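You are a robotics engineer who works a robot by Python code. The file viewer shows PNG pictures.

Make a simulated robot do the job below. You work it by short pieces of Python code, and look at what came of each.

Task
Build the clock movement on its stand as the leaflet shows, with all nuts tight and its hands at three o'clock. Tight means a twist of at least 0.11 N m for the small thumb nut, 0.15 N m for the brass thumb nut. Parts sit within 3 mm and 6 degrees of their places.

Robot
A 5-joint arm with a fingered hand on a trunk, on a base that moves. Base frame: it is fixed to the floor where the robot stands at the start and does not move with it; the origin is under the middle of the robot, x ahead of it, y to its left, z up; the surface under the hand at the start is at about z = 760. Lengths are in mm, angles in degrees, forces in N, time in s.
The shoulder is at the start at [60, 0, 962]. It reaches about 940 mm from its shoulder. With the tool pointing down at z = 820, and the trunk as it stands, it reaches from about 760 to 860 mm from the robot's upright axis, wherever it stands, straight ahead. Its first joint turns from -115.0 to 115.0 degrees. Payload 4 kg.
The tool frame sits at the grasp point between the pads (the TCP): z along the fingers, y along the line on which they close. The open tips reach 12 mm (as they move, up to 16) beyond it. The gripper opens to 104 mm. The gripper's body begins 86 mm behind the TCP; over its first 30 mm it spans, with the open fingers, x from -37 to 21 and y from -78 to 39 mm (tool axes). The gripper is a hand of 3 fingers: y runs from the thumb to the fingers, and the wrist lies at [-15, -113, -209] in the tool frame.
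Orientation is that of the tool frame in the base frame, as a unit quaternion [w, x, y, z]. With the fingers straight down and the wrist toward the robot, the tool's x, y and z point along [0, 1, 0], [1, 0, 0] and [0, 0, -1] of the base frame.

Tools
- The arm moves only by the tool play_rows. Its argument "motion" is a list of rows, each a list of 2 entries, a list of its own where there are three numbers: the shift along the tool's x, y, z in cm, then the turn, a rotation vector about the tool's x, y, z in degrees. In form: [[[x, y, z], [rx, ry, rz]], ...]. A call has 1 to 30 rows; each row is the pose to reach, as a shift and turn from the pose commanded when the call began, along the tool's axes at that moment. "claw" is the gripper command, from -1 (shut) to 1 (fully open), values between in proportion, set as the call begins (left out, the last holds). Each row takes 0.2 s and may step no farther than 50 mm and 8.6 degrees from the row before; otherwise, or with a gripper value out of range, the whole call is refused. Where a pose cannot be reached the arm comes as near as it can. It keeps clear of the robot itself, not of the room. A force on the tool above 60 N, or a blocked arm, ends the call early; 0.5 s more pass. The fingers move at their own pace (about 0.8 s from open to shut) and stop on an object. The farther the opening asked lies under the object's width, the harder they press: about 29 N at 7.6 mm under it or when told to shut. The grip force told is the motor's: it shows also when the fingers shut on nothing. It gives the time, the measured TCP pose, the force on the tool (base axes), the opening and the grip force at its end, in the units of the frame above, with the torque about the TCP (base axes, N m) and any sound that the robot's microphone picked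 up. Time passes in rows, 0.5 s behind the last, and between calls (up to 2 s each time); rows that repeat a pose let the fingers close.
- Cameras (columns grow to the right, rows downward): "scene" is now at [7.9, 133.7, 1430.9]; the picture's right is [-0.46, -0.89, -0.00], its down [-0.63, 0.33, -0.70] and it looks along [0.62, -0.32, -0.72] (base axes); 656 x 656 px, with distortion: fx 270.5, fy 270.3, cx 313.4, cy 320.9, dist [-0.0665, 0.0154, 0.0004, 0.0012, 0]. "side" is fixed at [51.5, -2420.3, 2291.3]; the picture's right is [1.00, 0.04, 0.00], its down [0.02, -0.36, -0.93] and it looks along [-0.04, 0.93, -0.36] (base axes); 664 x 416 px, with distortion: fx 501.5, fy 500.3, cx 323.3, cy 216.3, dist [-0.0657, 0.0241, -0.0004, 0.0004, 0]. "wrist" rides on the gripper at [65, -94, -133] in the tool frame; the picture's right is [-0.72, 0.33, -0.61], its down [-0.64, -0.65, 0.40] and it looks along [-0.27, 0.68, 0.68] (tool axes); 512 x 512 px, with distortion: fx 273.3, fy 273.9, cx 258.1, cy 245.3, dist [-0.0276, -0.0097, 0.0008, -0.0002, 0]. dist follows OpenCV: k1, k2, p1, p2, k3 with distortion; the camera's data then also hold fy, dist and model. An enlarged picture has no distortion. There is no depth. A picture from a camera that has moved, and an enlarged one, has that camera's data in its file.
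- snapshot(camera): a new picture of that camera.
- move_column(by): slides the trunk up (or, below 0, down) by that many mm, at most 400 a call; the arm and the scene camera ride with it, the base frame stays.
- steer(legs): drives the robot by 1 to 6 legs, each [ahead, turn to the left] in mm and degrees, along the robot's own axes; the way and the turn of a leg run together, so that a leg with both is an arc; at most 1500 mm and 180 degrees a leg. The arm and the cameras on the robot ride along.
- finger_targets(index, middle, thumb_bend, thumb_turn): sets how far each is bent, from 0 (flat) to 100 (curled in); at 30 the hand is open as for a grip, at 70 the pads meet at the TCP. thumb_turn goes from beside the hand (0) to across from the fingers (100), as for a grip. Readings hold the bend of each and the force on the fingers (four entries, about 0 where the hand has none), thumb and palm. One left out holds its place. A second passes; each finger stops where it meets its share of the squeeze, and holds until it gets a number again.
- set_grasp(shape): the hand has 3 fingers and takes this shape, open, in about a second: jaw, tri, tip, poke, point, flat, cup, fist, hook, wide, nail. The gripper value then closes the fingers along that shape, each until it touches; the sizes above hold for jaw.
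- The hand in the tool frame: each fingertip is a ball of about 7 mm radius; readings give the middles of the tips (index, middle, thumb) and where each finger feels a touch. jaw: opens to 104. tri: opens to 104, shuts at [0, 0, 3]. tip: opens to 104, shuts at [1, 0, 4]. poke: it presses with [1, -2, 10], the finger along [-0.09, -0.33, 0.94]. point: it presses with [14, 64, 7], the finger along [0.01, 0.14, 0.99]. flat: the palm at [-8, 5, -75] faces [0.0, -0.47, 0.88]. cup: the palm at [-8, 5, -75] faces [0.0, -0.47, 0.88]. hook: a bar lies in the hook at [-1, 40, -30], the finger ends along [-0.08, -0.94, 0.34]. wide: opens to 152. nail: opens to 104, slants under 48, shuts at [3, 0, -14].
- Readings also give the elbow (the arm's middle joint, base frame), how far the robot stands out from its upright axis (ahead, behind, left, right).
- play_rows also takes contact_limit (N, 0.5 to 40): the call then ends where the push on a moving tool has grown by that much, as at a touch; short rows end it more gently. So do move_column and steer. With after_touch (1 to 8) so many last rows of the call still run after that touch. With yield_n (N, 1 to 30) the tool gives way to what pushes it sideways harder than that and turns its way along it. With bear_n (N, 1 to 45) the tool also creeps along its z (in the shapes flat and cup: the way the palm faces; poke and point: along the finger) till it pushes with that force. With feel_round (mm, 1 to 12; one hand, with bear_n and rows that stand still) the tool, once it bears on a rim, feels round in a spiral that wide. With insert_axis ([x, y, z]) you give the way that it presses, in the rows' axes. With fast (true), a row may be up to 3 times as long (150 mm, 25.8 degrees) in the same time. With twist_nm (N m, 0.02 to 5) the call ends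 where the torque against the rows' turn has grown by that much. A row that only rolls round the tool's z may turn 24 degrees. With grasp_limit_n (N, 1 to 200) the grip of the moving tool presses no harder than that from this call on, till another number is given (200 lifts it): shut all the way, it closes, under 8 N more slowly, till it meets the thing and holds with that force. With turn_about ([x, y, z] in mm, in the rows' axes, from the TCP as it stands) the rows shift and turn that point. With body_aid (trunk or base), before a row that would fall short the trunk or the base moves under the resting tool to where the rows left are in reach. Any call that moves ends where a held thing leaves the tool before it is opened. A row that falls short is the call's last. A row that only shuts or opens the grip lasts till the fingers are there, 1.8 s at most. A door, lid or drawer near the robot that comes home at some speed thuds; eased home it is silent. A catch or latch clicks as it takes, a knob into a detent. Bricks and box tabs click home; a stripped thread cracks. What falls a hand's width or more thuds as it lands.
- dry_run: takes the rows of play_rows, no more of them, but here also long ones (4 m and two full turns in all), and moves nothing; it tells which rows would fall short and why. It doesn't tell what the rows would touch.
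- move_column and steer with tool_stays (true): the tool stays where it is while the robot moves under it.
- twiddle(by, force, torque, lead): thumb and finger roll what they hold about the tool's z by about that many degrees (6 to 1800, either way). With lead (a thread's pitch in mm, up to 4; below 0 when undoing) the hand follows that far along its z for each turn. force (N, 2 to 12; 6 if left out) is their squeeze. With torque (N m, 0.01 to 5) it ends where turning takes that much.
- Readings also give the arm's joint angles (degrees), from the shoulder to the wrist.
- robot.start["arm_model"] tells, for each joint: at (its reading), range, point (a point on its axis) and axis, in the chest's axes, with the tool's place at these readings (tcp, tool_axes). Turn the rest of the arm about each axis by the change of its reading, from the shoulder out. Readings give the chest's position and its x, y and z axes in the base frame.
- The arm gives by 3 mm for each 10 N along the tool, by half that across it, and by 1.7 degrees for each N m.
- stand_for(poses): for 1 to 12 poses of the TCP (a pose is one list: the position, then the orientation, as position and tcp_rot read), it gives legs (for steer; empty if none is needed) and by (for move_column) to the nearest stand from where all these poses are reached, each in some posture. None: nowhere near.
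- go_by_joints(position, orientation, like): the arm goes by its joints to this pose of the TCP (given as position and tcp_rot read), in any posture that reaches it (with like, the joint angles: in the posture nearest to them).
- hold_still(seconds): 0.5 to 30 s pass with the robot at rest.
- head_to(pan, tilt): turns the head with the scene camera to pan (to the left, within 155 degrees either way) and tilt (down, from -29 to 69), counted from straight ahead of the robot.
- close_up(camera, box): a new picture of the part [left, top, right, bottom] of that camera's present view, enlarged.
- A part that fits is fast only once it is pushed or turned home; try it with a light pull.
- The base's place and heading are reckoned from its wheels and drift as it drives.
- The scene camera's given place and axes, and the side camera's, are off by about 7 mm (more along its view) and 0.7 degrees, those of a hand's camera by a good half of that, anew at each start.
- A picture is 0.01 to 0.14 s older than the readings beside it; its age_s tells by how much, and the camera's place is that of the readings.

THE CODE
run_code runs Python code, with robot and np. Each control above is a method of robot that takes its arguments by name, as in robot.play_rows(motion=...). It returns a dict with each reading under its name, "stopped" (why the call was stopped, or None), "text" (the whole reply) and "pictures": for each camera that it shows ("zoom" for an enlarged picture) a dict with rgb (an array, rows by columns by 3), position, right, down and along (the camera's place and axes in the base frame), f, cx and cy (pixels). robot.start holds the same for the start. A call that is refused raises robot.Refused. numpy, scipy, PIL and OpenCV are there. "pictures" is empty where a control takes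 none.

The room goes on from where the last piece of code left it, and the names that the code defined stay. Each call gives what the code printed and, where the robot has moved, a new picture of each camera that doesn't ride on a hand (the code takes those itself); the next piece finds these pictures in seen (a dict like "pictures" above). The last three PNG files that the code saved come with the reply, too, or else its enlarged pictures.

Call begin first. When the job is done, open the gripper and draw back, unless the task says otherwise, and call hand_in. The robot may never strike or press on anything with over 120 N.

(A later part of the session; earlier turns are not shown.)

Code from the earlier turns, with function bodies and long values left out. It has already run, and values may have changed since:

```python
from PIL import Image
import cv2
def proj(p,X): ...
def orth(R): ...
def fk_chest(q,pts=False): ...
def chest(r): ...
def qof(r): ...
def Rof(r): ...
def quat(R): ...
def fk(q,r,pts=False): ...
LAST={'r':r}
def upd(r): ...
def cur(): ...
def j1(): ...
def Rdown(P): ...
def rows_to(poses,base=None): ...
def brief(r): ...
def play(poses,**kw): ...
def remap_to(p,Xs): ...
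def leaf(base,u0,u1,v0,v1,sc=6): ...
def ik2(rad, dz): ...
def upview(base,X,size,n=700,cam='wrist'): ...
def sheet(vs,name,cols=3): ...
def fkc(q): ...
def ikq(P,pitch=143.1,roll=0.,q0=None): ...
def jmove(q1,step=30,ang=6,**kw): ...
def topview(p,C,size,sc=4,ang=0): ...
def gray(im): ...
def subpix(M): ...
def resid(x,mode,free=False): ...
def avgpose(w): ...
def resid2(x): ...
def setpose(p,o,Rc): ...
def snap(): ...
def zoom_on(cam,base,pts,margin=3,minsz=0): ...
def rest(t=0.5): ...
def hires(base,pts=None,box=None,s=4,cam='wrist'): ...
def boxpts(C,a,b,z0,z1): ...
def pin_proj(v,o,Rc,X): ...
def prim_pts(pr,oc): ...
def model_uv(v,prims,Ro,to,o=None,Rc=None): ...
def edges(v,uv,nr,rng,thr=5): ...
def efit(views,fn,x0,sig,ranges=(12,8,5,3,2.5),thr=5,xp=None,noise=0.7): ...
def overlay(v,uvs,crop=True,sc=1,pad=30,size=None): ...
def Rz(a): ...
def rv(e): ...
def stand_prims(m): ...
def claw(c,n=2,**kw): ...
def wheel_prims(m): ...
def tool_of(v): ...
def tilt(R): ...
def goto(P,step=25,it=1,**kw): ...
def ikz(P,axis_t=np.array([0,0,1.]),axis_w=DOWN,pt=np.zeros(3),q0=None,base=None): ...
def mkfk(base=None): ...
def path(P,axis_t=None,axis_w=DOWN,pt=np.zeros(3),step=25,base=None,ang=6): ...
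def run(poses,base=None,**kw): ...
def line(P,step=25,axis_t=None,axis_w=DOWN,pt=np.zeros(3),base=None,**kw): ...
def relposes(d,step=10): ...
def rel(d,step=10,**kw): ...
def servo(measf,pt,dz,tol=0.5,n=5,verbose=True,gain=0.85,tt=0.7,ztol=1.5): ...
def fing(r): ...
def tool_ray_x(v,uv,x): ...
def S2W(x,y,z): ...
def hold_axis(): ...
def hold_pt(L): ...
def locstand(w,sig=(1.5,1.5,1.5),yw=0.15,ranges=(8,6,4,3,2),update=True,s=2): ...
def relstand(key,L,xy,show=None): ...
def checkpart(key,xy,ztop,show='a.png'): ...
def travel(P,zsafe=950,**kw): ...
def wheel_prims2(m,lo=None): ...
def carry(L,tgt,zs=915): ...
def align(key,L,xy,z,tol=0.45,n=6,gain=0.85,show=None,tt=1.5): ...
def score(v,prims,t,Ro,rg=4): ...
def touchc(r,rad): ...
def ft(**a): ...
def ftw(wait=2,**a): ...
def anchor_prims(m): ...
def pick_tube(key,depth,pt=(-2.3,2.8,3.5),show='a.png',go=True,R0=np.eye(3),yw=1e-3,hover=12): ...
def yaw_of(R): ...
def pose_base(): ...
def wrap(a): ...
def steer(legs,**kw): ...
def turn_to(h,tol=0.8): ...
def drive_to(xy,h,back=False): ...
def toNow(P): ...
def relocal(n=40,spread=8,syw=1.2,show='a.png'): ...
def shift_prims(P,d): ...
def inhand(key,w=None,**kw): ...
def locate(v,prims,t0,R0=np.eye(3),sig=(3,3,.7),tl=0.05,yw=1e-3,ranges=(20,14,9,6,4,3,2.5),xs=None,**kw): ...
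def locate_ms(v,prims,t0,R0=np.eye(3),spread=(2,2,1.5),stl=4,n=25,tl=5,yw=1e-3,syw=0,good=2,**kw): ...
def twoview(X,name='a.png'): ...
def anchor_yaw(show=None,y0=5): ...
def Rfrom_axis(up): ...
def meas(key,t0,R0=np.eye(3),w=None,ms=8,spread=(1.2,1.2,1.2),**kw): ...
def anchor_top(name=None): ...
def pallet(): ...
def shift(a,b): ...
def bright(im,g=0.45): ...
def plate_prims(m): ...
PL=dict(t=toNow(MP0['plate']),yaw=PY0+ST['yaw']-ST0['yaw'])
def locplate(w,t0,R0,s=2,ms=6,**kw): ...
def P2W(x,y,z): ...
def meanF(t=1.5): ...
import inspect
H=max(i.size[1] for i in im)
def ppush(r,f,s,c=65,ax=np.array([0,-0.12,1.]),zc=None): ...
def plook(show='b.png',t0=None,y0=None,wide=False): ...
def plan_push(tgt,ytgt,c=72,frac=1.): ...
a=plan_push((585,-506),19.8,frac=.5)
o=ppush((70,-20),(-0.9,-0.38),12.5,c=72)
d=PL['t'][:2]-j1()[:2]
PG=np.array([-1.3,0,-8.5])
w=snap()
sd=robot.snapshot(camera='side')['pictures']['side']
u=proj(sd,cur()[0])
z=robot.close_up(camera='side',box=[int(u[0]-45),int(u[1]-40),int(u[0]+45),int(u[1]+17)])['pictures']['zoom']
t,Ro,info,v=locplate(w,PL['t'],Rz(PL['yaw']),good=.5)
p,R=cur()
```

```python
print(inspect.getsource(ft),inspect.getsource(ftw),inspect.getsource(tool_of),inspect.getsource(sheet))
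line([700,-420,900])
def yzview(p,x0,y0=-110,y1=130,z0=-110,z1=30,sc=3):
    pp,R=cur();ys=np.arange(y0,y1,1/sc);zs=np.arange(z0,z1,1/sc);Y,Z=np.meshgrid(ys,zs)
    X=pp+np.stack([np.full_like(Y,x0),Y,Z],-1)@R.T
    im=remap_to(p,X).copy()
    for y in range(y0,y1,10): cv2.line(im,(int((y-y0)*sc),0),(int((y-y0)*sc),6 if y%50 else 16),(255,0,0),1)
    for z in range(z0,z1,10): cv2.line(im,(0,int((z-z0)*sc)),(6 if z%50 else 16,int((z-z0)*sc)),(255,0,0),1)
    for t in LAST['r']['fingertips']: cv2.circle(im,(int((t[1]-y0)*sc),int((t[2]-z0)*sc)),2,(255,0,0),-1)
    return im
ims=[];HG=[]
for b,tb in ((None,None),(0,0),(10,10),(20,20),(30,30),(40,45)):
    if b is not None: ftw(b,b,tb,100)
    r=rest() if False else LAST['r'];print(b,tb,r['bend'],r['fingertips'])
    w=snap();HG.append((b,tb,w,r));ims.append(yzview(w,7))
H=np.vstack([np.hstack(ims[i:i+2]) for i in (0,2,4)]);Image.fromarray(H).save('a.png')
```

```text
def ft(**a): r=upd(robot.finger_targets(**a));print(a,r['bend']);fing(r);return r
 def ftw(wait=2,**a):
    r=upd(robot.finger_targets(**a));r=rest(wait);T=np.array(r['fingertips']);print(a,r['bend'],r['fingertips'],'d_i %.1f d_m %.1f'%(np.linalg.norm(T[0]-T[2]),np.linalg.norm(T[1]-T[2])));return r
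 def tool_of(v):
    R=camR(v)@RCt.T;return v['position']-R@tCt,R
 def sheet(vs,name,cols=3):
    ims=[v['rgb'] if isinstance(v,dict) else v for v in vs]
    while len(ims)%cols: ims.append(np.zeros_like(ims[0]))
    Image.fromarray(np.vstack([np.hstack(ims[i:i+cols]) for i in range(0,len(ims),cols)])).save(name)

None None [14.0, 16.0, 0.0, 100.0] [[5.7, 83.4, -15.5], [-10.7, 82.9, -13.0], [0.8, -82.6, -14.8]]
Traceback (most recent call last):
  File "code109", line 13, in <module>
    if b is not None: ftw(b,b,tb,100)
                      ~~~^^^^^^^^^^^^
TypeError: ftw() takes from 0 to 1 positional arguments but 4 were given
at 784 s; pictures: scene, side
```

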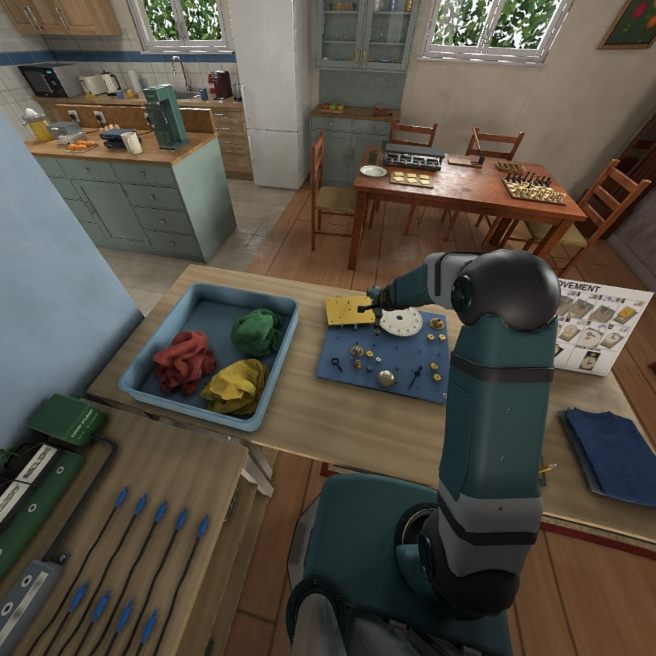

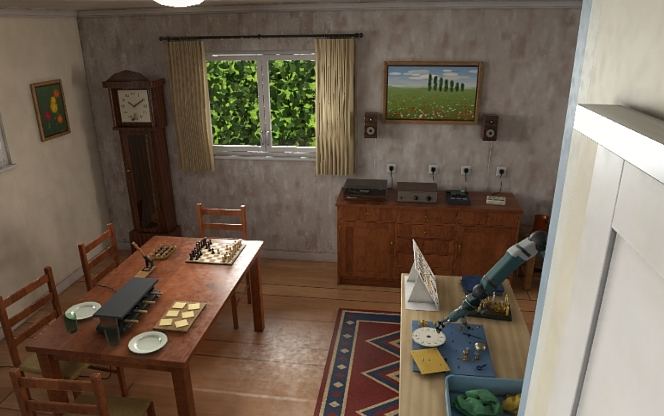

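```python
def sideview(off=(-25,-14),x0=5,**kw):
    sd=robot.snapshot(camera='side')['pictures']['side'];u=proj(sd,cur()[0]+[0,0,40])+off
    z=dict(robot.close_up(camera='side',box=[int(u[0]-48),int(u[1]-30),int(u[0]+48),int(u[1]+30)])['pictures']['zoom'])
    k=z['f']/sd['f'];z['cx']+=off[0]*k;z['cy']+=off[1]*k
    return yzview(z,x0,**kw),z
ims=[];HG=[]
for b,tb in ((None,None),(0,0),(10,12),(20,22),(30,32)):
    if b is not None: ftw(index=b,middle=b,thumb_bend=tb,thumb_turn=100)
    r=LAST['r']
    w=snap();sv,z=sideview();HG.append((b,tb,w,r,z));ims.append(np.hstack([yzview(w,7),sv]))
Image.fromarray(np.vstack(ims[:3])).save('a.png');Image.fromarray(np.vstack(ims[3:])).save('b.png')
```

```text
{'index': 0, 'middle': 0, 'thumb_bend': 0, 'thumb_turn': 100} [0.0, 0.0, 3.0, 96.0] [[10.1, 95.3, -26.1], [-10.5, 107.6, -19.8], [2.0, -77.6, -7.7]] d_i 174.1 d_m 186.0
{'index': 10, 'middle': 10, 'thumb_bend': 12, 'thumb_turn': 100} [11.0, 10.0, 16.0, 96.0] [[10.0, 85.6, -13.2], [-10.8, 91.4, -7.2], [0.9, -73.9, -4.1]] d_i 160.0 d_m 165.7
{'index': 20, 'middle': 20, 'thumb_bend': 22, 'thumb_turn': 100} [20.0, 20.0, 15.0, 99.0] [[8.4, 72.9, -4.5], [-11.6, 76.1, 0.1], [-0.6, -66.0, -1.2]] d_i 139.2 d_m 142.5
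{'index': 30, 'middle': 30, 'thumb_bend': 32, 'thumb_turn': 100} [31.0, 30.0, 32.0, 97.0] [[5.6, 57.8, 2.6], [-10.2, 58.6, 4.2], [-0.2, -56.8, 2.0]] d_i 114.7 d_m 115.9
at 796 s; pictures: scene, side, a.png, b.png
```

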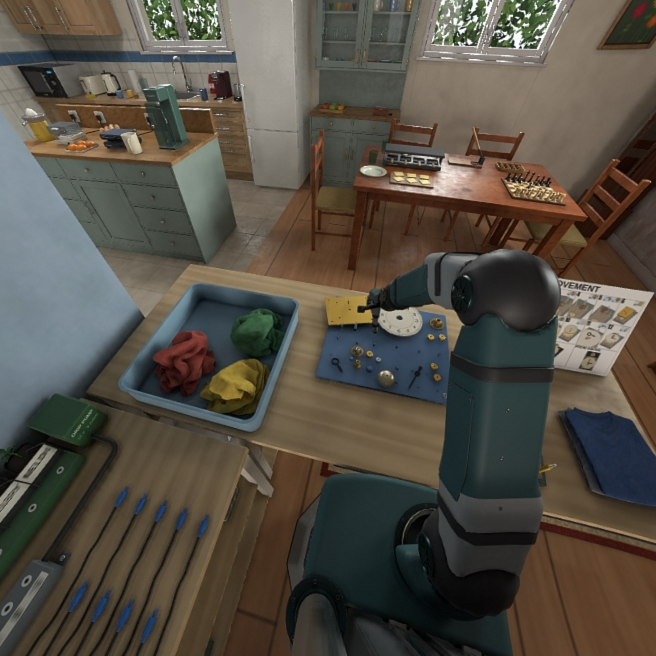

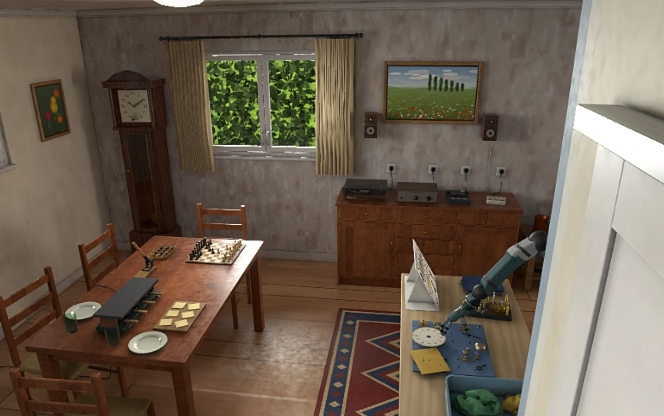

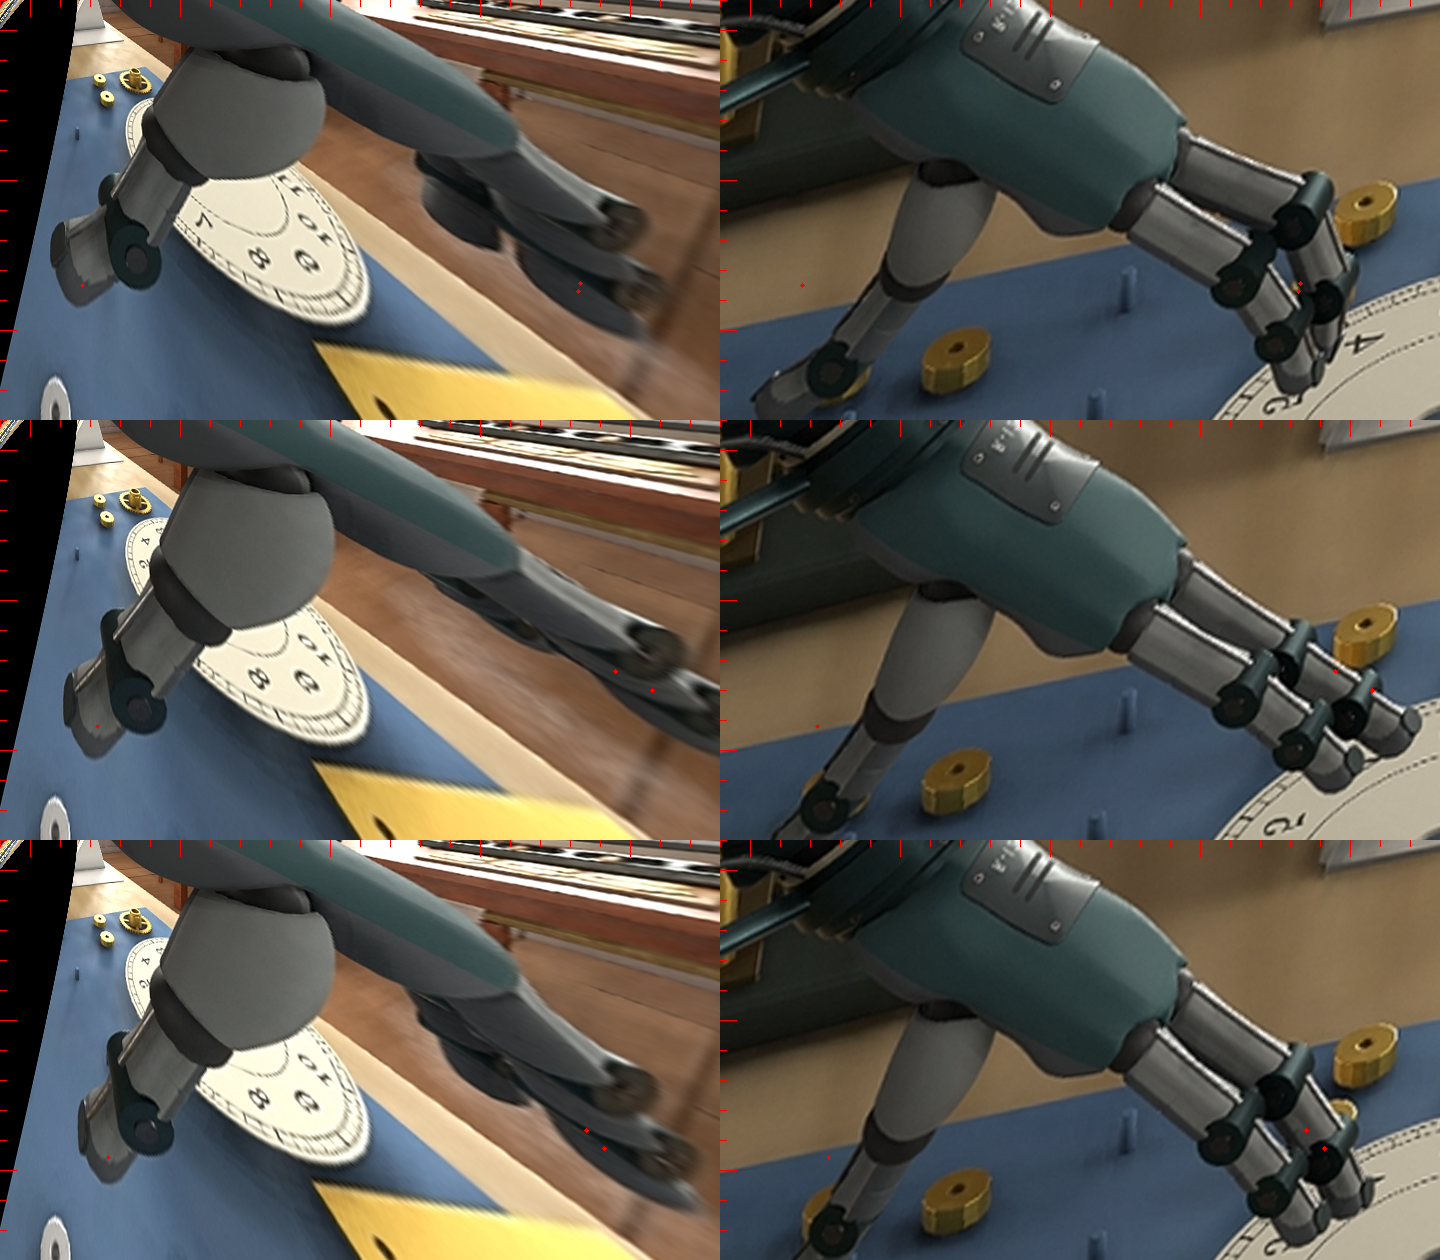

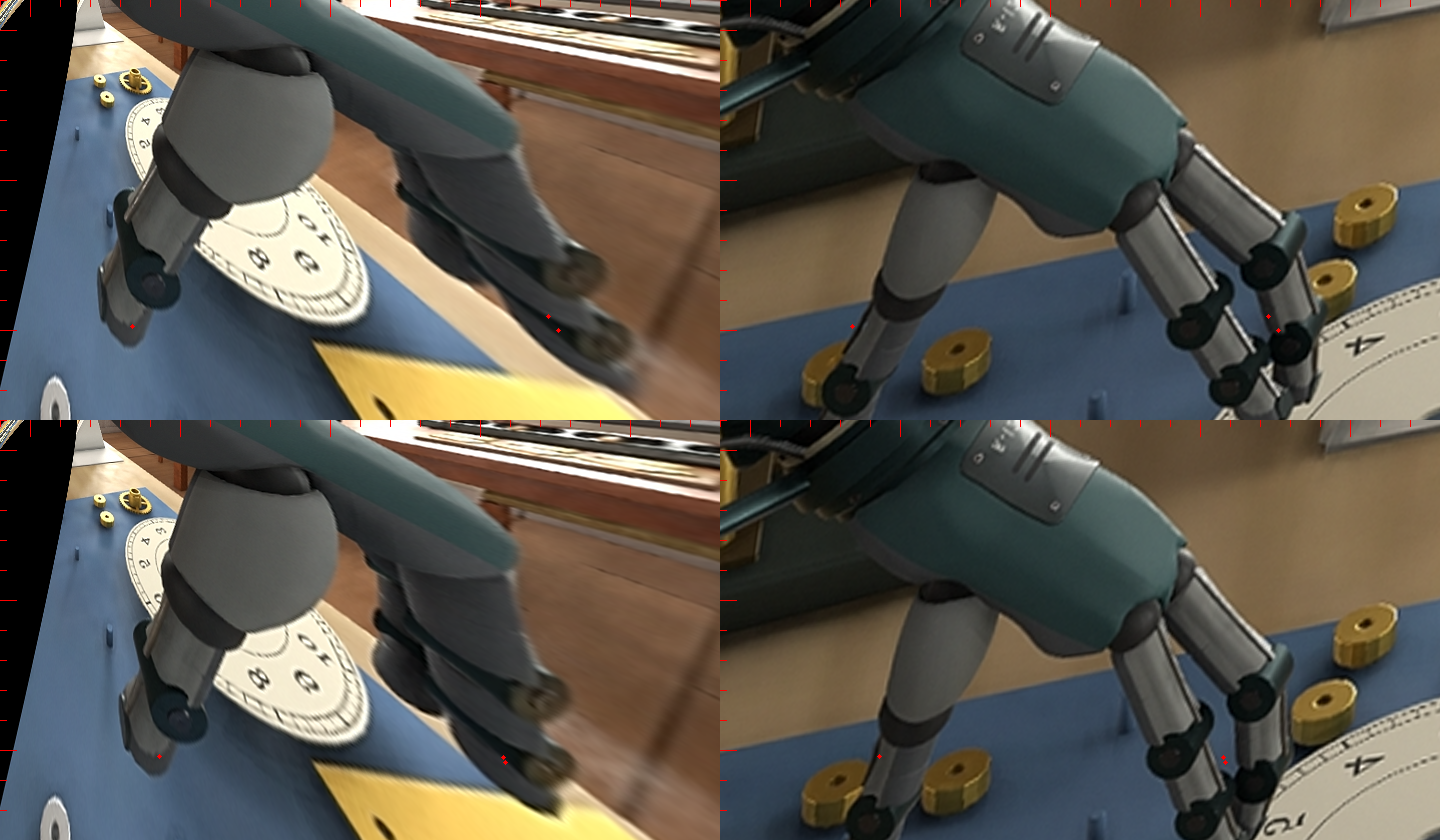

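```python
upd(robot.set_grasp(shape='poke'));r=rest(2);print(r['fingertips'])
tip=np.array(r['fingertips'][0])
travel([990,-400,800],zsafe=900)
F0=np.array(rest(4)['mean force'])
r=line([990,-400,762],step=3,contact_limit=2);brief(r)
p,R=cur()
for dirn in (np.array([1,0,0.]),np.array([0,-1,0.])):
  for k in range(2):
    r=upd(robot.play_rows(motion=[[list(dirn*0.15*(i+1)),[0,0,0]] for i in range(6)],bear_n=5));print(np.array(r['ft_force'])-F0,r['position'],r['fingertips'][0],r['stopped'])
print(r['text'])
rel([0,0,40])
```

```text
[[1.6, 1.3, 3.5], [-8.9, -4.1, -45.7], [5.3, -2.8, -40.4]]
Traceback (most recent call last):
  File "code40", line 5, in travel
    r=line([P[0],P[1],max(zsafe,P[2])],step=30,**kw)
  File "code32", line 36, in line
    return run(path(P,axis_t,axis_w,pt,step,base),base,**kw)
               ~~~~^^^^^^^^^^^^^^^^^^^^^^^^^^^^^^
  File "code32", line 24, in path
    s=(i+1)/n;a=a0*(1-s)+axis_w*s;a/=np.linalg.norm(a);q=ikz(P0+(P-P0)*s,axis_t,a,pt,q,base);poses.append(F(q))
                                                         ~~~^^^^^^^^^^^^^^^^^^^^^^^^^^^^^^^^
  File "code32", line 10, in ikz
    assert np.abs(s.fun).max()<0.3 and (q>JR[:,0]+.5).all() and (q<JR[:,1]-.5).all(),('IK',q,s.fun)
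           ^^^^^^^^^^^^^^^^^^^^^^^^^^^^^^^^^^^^^^^^^^^^^^^^^^^^^^^^^^^^^^^^^^^^^^^^^
AssertionError: ('IK', array([-20.62,  10.47, 149.6 , -16.94,  -0.18]), array([ 0., -0.,  0.,  0.,  0., -0.]))
at 800 s; pictures: scene, side
```

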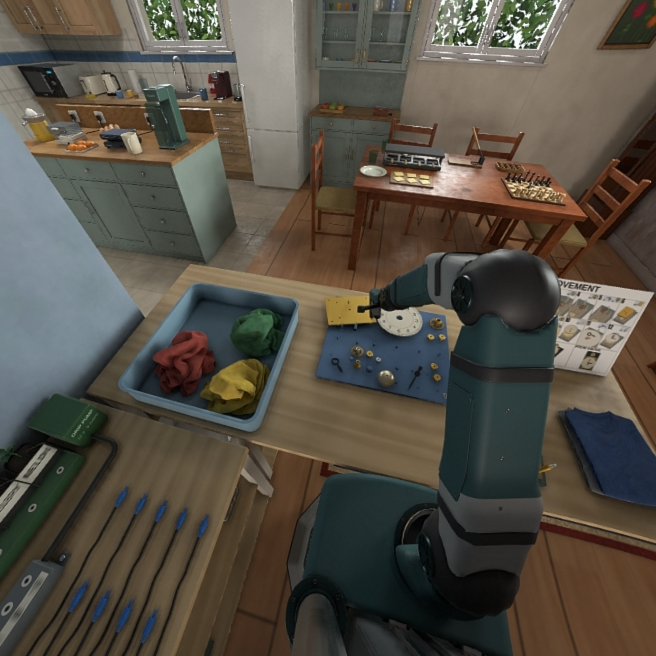

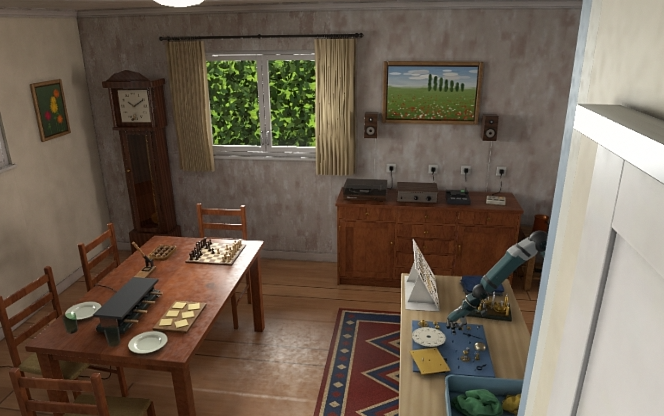

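```python
travel([740,-608,800],zsafe=900)
F0=np.array(rest(4)['mean force'])
r=line([740,-608,762],step=3,contact_limit=2);brief(r)
for dirn in (np.array([0,-1,0.]),np.array([0,1,0.])):
  for k in range(3):
    r=upd(robot.play_rows(motion=[[list(dirn*0.1*(i+1)),[0,0,0]] for i in range(5)],bear_n=6));f=np.array(r['ft_force'])-F0;print(f,np.hypot(*f[:2])/f[2],r['position'],r['fingertips'][0],r['stopped'])
print(r['text'])
rel([0,0,60])
```

```text
STOP: stopped in row 11: the force on the tool changed by as much as was asked; the commanded pose now lies on the row's line, as far along as the tool got
t 810.4 pos [740.9, -608.5, 770.9] F [-0.6, 0.3, 1.6] M [0.0, -0.01, -0.01] w 0.2 gf 0.1 q [-32.1  55.7  92.2  -4.7   0.1] stop stopped in row 11: the force on the tool changed by as much as was asked; the commanded pose now lies on the row's line, as far along as the tool got
[-0.37 -0.15  4.56] 0.08755467007753126 [745.6, -605.3, 770.2] [2.4, 0.0, 2.5] None
[-0.47 -0.45  6.96] 0.0934902211781462 [749.6, -602.0, 770.9] [2.0, 4.6, 4.2] None
[-1.67 -0.65  2.16] 0.8296471972346359 [754.0, -599.4, 770.0] [2.5, -1.3, 1.6] None
[0.23 3.05 9.06] 0.3376004235374158 [749.8, -601.1, 769.9] [3.3, -2.6, 2.4] None
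[3.43 1.65 8.46] 0.4499091882156353 [746.9, -604.2, 770.8] [2.5, 1.8, 2.7] None
[3.43 1.95 7.66] 0.5150854386948092 [742.3, -606.7, 769.7] [2.5, 1.8, 2.7] None
clock: 819.1
position: [742.3, -606.7, 769.7]
tcp_rot: [0.001, 0.873, -0.487, -0.001]
ft_force: [3.4, 1.8, 7.8]
moment: [-0.01, -0.04, -0.01]
grip_width: 0.2
grip_force: 0.1
shape: poke
bend: [71.0, 93.0, 100.0, 100.0]
finger forces: [8.6, 0.0, 0.0, 0.0, 0.0, 0.1]
fingertips: [[2.5, 1.8, 2.7], [-8.9, -4.1, -45.7], [5.3, -2.8, -40.4]]
touch: [[5.1, 4.2, 11.3], -, -]
joint angles: [-32.0, 55.6, 0.0, 92.8, 0.0, -5.5, 0.1]
elbow: [1013.3, -420.2, 1263.4]
joints allow a turn about the tool's z of: [0.0, 0.0]
trunk travel left (down, up): [-614.0, 376.0]
robot x, y, heading: [1333.2, -261.9, 179.8]
stands out: [635.0, 286.0, 388.0, 326.0]
chest position: [1332.2, -261.9, 1100.2]
chest axes: [[-1.0, 0.0068, 0.0008], [-0.0068, -1.0, 0.0004], [0.0008, 0.0004, 1.0]]
head pan, tilt: [15.0, 50.0]
at 821 s; pictures: scene, side
```

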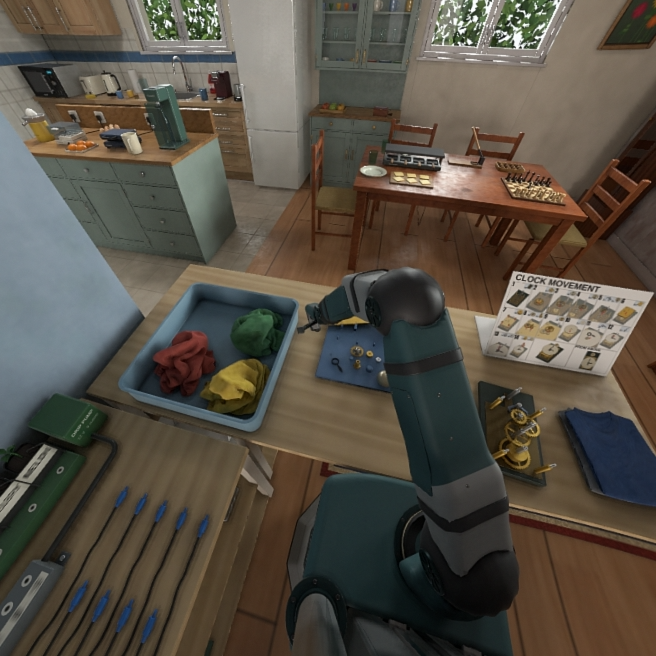

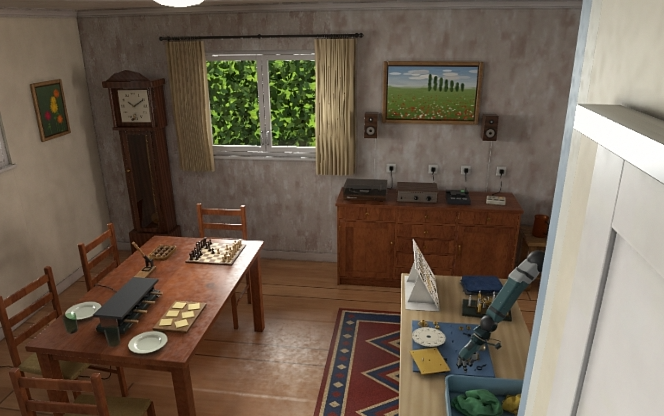

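```python
line([740,-500,900])
upd(robot.set_grasp(shape='jaw'))
ims=[]
for c in (0.1,-0.2):
    r=claw(c,n=4);print(c,r['grip_width'],r['bend'],r['fingertips'])
    w=snap();sv,z=sideview(off=(-25,-8));ims.append(np.hstack([yzview(w,7),sv]))
Image.fromarray(np.vstack(ims)).save('a.png')
u=PL['t'][:2]-j1()[:2];u/=np.linalg.norm(u)
for pit in (152,155,158,161):
    for z in (790,920):
        best=None
        for D in range(640,800,5):
            try: q=ikq(np.array([*(j1()[:2]+u*D),z]),pitch=pit);best=(D,q)
            except AssertionError: pass
        print(pit,z,best)
```

```text
0.1 57.0 [48.0, 48.0, 48.0, 100.0] [[6.3, 35.2, 4.4], [-11.1, 36.0, 4.0], [-0.2, -36.0, 3.6]]
-0.2 41.6 [54.0, 54.0, 54.0, 100.0] [[5.4, 28.9, 3.5], [-10.8, 27.9, 4.1], [0.4, -29.1, 4.0]]
152 790 (765, array([-18.49,  87.33,  19.22,  45.46,   0.  ]))
152 920 (770, array([-18.52,  76.96,  18.54,  56.5 ,   0.  ]))
155 790 (755, array([-18.47,  90.53,  12.31,  52.16,   0.  ]))
155 920 (755, array([-18.49,  73.6 ,  24.47,  56.92,   0.  ]))
158 790 (740, array([-18.44,  84.69,  23.29,  50.02,   0.  ]))
158 920 (745, array([-18.47,  75.51,  20.25,  62.24,   0.  ]))
161 790 (730, array([-18.42,  86.49,  19.33,  55.18,   0.  ]))
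161 920 (730, array([-18.45,  72.85,  25.03,  63.12,   0.  ]))
at 827 s; pictures: scene, side, a.png
```

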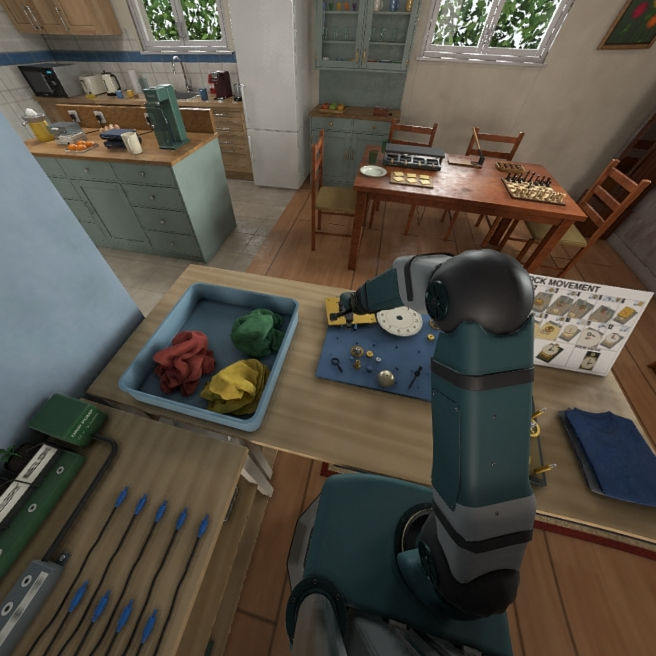

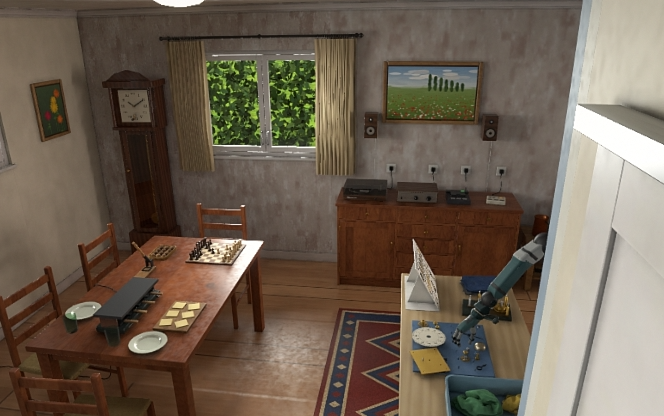

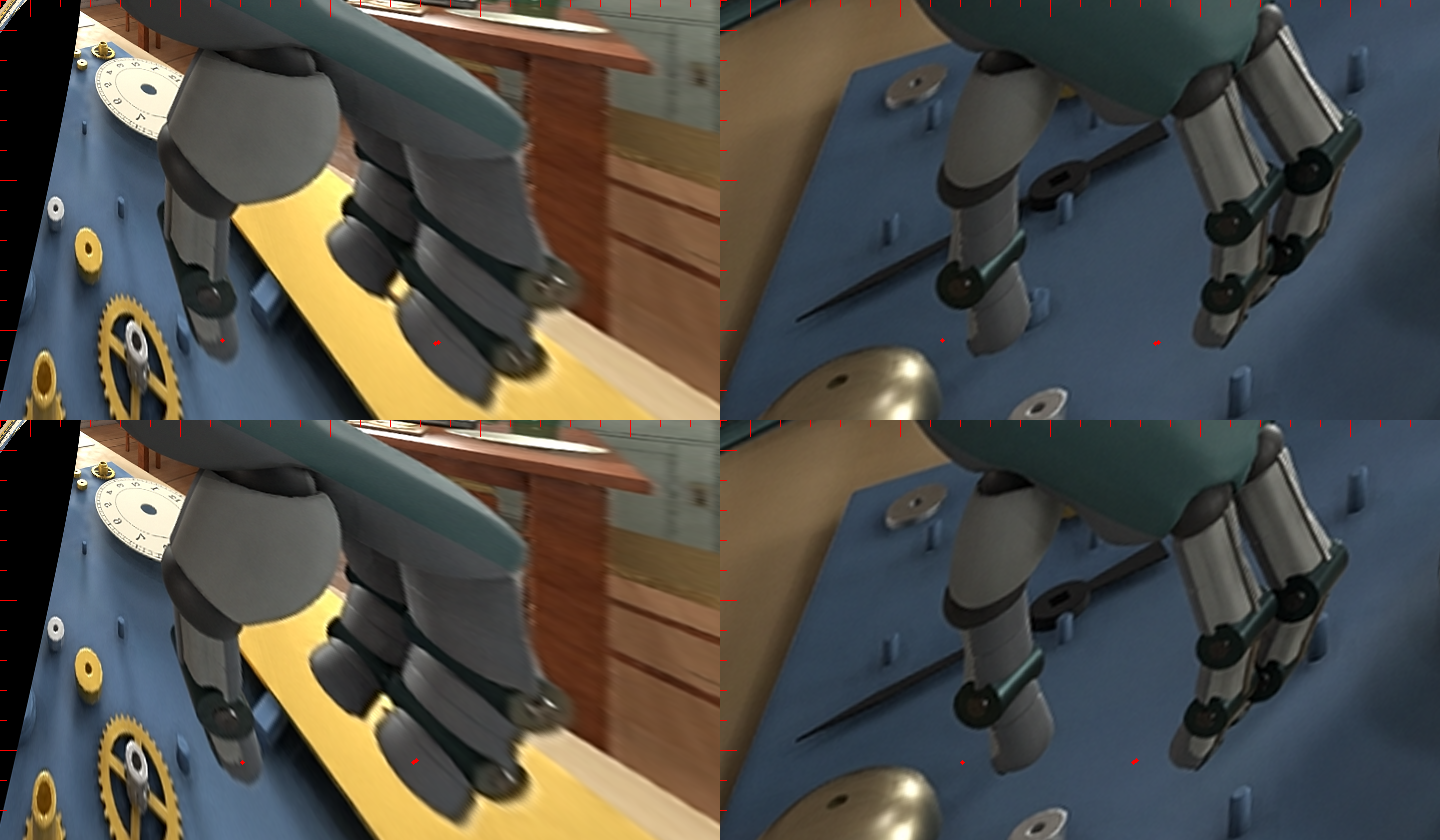

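```python
line([760,-430,950])
steer([[0,13],[70,0]]);print(pose_base(),j1(),LAST['r']['chest axes'])
w=plook(wide=True)
d=PL['t'][:2]-j1()[:2];print(np.linalg.norm(d),np.degrees(np.arctan2(d[1],d[0]))+180, np.degrees(np.arctan2(cur()[1][1,1],cur()[1][0,1]))+180)
```

```text
[1263.5 -278.5 -167.6] [1199.72 -293.87 1096.6 ] [[-0.9767, -0.2144, 0.0], [0.2144, -0.9767, -0.0022], [0.0005, -0.0021, 1.0]]
plate [ 584.67 -496.68  785.25] 18.485808937329292 0.95 0.11 0.92
647.5644202429364 18.20452397165863 16.925282180703363
at 833 s; pictures: scene, side, b.png
```

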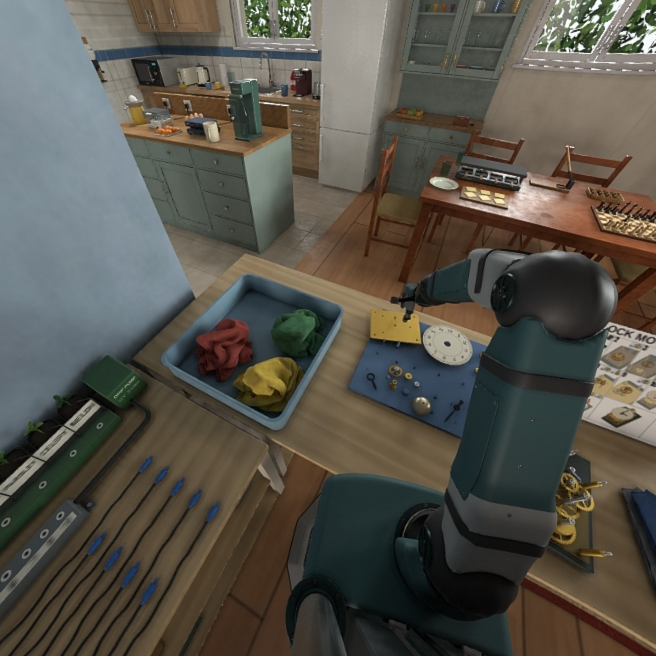

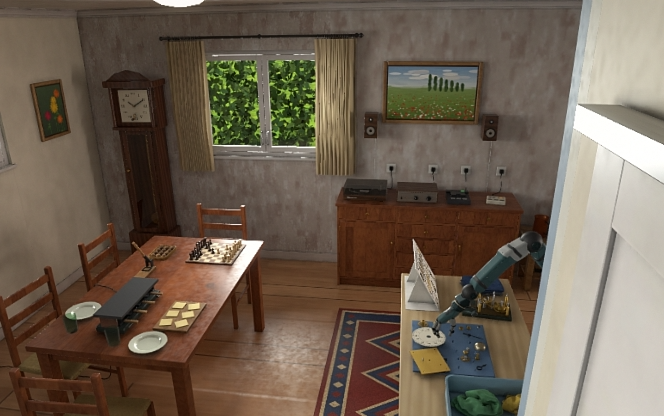

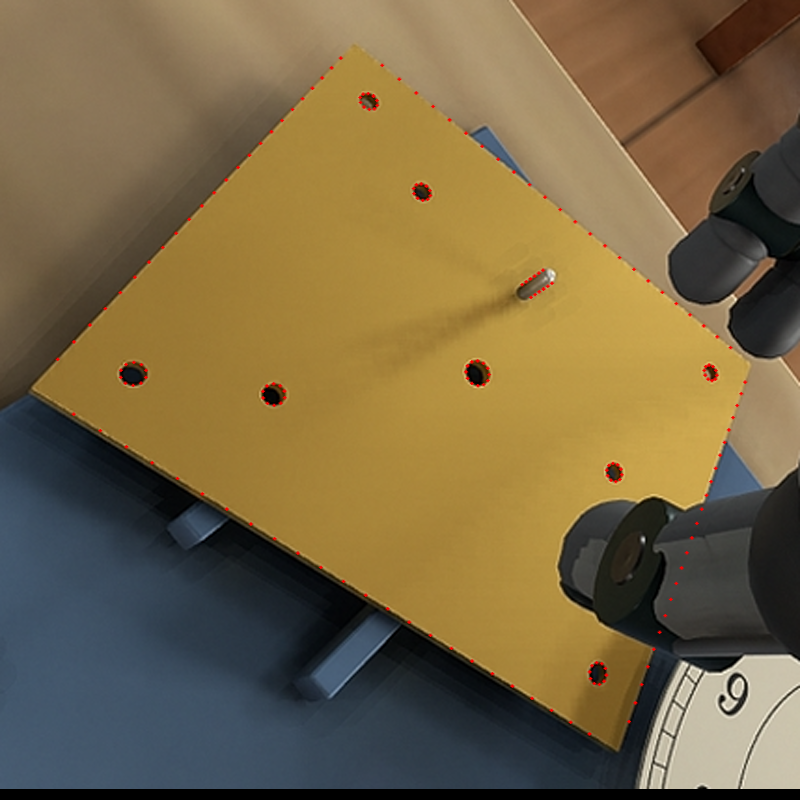

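```python
PA=np.radians(15);AXP=np.array([0,np.sin(PA),np.cos(PA)]);HXP=np.array([0,np.cos(PA),-np.sin(PA)])
PTP=-1*HXP+7.5*AXP+[-1,0,0]
claw(0.05,n=3)
def pl_in_tool(w,t0=None,R0=None,show='b.png',tl=.05,**kw):
    t0=PL['t'] if t0 is None else t0;R0=Rz(PL['yaw']) if R0 is None else R0
    t,Ro,info,v=locplate(w,t0,R0,good=.6,tl=tl,**kw);p,R=tool_of(v)
    if show: Image.fromarray(overlay(v,info['uv'],size=900)).save(show)
    print('plate',t,'yaw %.2f'%yaw_of(Ro),'n',Ro[:,2].round(4),info['inl'],info['med'],info['score'])
    return t,Ro,R.T@(t-p),R.T@Ro
G=PL['t']+Rz(PL['yaw'])@[-50.3,0,0]
line(G+[0,0,60],axis_t=AXP,pt=PTP)
r=line(G+[0,0,20],axis_t=AXP,pt=PTP,step=10,contact_limit=3)
w=snap();t,Ro,tt,Rt=pl_in_tool(w,sig=(4,4,3));e=tt+Rt@[-50.3,0,0]-PTP;print('err x,h,d',e[0],e@HXP,e@AXP)
p,R=cur();G=p+R@(PTP+e)
r=line(G+[0,0,2],axis_t=AXP,pt=PTP,step=4,contact_limit=3);brief(r)
w=snap();t,Ro,tt,Rt=pl_in_tool(w,sig=(4,4,3));e=tt+Rt@[-50.3,0,0]-PTP;print('err x,h,d',e[0],e@HXP,e@AXP)
sv,z=sideview(off=(-25,-8));Image.fromarray(z['rgb']).resize((1328,832),Image.LANCZOS).save('a.png')
```

```text
plate [ 584.67 -497.31  785.89] yaw 18.53 n [0. 0. 1.] 0.83 0.14 0.79
err x,h,d 2.186085655707826 -0.35843385198319955 18.437969255126294
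t 839.2 pos [537.4, -514.1, 794.7] F [0.4, -0.3, -0.1] M [0.03, 0.02, -0.01] w 53.9 gf 0.0 q [-4.7 68.9 53.9 35.1  0.9] stop None
plate [ 585.29 -496.72  784.67] yaw 18.53 n [0. 0. 1.] 0.74 0.12 0.71
err x,h,d -0.37299845819368294 0.42680659206170535 2.4426173662378754
at 839 s; pictures: scene, side, b.png, a.png
```

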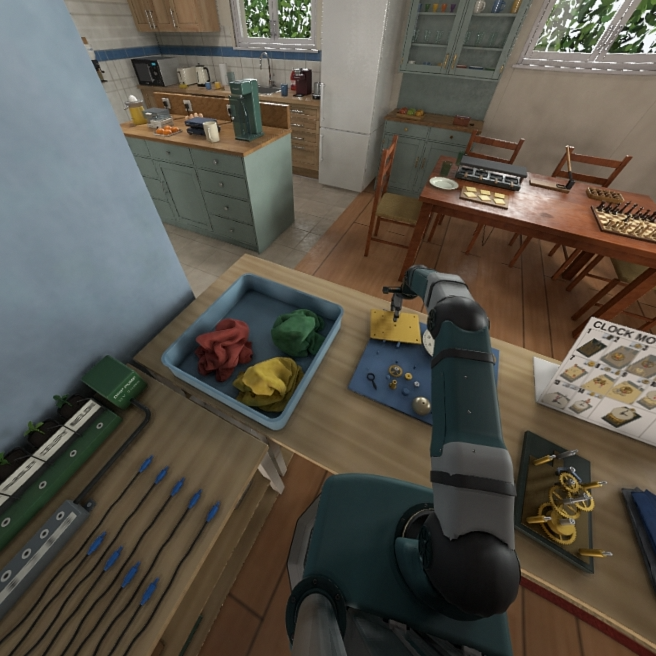

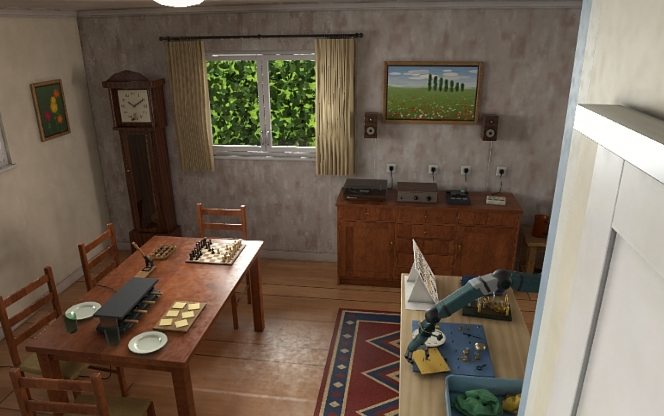

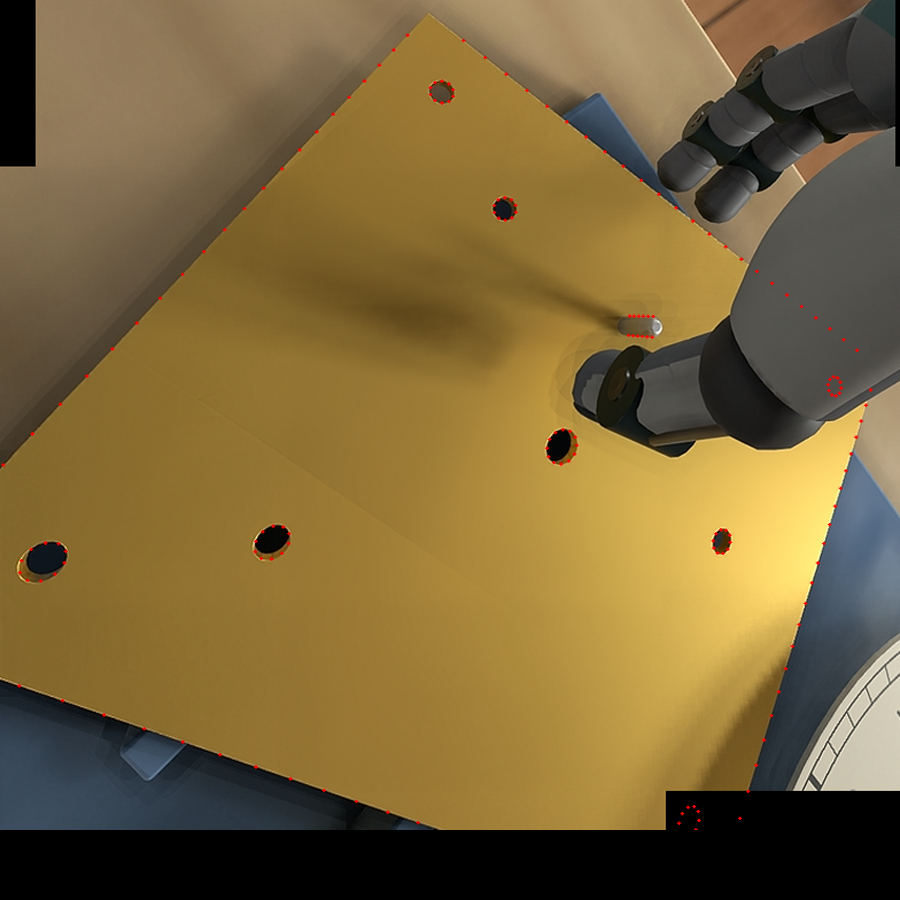

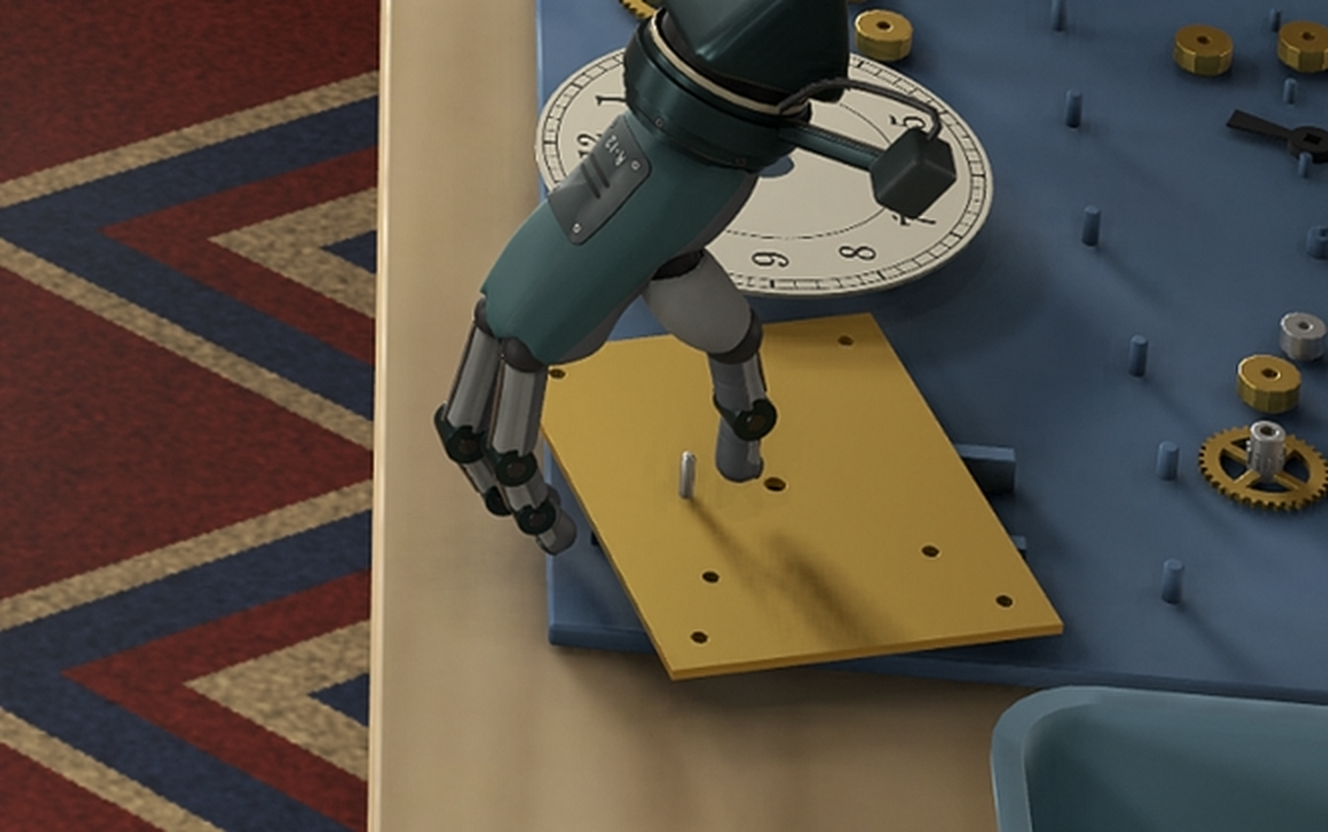

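```python
F0=np.array(rest(4)['mean force']);M0=np.array(LAST['r']['moment'])
rel([0,0,-2.2],contact_limit=3)
r=claw(-1,n=6,grasp_limit_n=6);brief(r);fing(r)
w=snap();t,Ro,tt,Rt=pl_in_tool(w,sig=(4,4,3),tl=3);e=tt+Rt@[-50.3,0,0]-PTP;print('err x,h,d',e[0],e@HXP,e@AXP)
sv,z=sideview(off=(-25,-8));Image.fromarray(z['rgb']).resize((1328,832),Image.LANCZOS).save('a.png')
```

```text
t 845.7 pos [537.0, -514.3, 794.3] F [-2.5, -1.5, -0.5] M [-0.04, 0.06, -0.01] w 37.5 gf 6.1 q [-4.6 69.1 54.1 34.7  0.9] stop None
  w 37.5 gf 6.1 ff [3.9, 2.7, 0.0, 0.0, 4.2, 0.1] tips [[5.7, 27.0, 4.5], [-11.1, 27.3, 3.8], [0.4, -26.3, 3.5]] F [-2.5, -1.5, -0.5] M [-0.04, 0.06, -0.01] [('touch', [[6.5, 21.2, 4.6], [-10.7, 21.2, 5.0], [-1.4, -21.5, 0.7]])]
plate [ 585.25 -498.13  785.93] yaw 18.55 n [0. 0. 1.] 0.72 0.11 0.67
err x,h,d 0.4826734310972767 0.0088783652731964 -0.10877922125287301
at 846 s; pictures: scene, side, b.png, a.png
```

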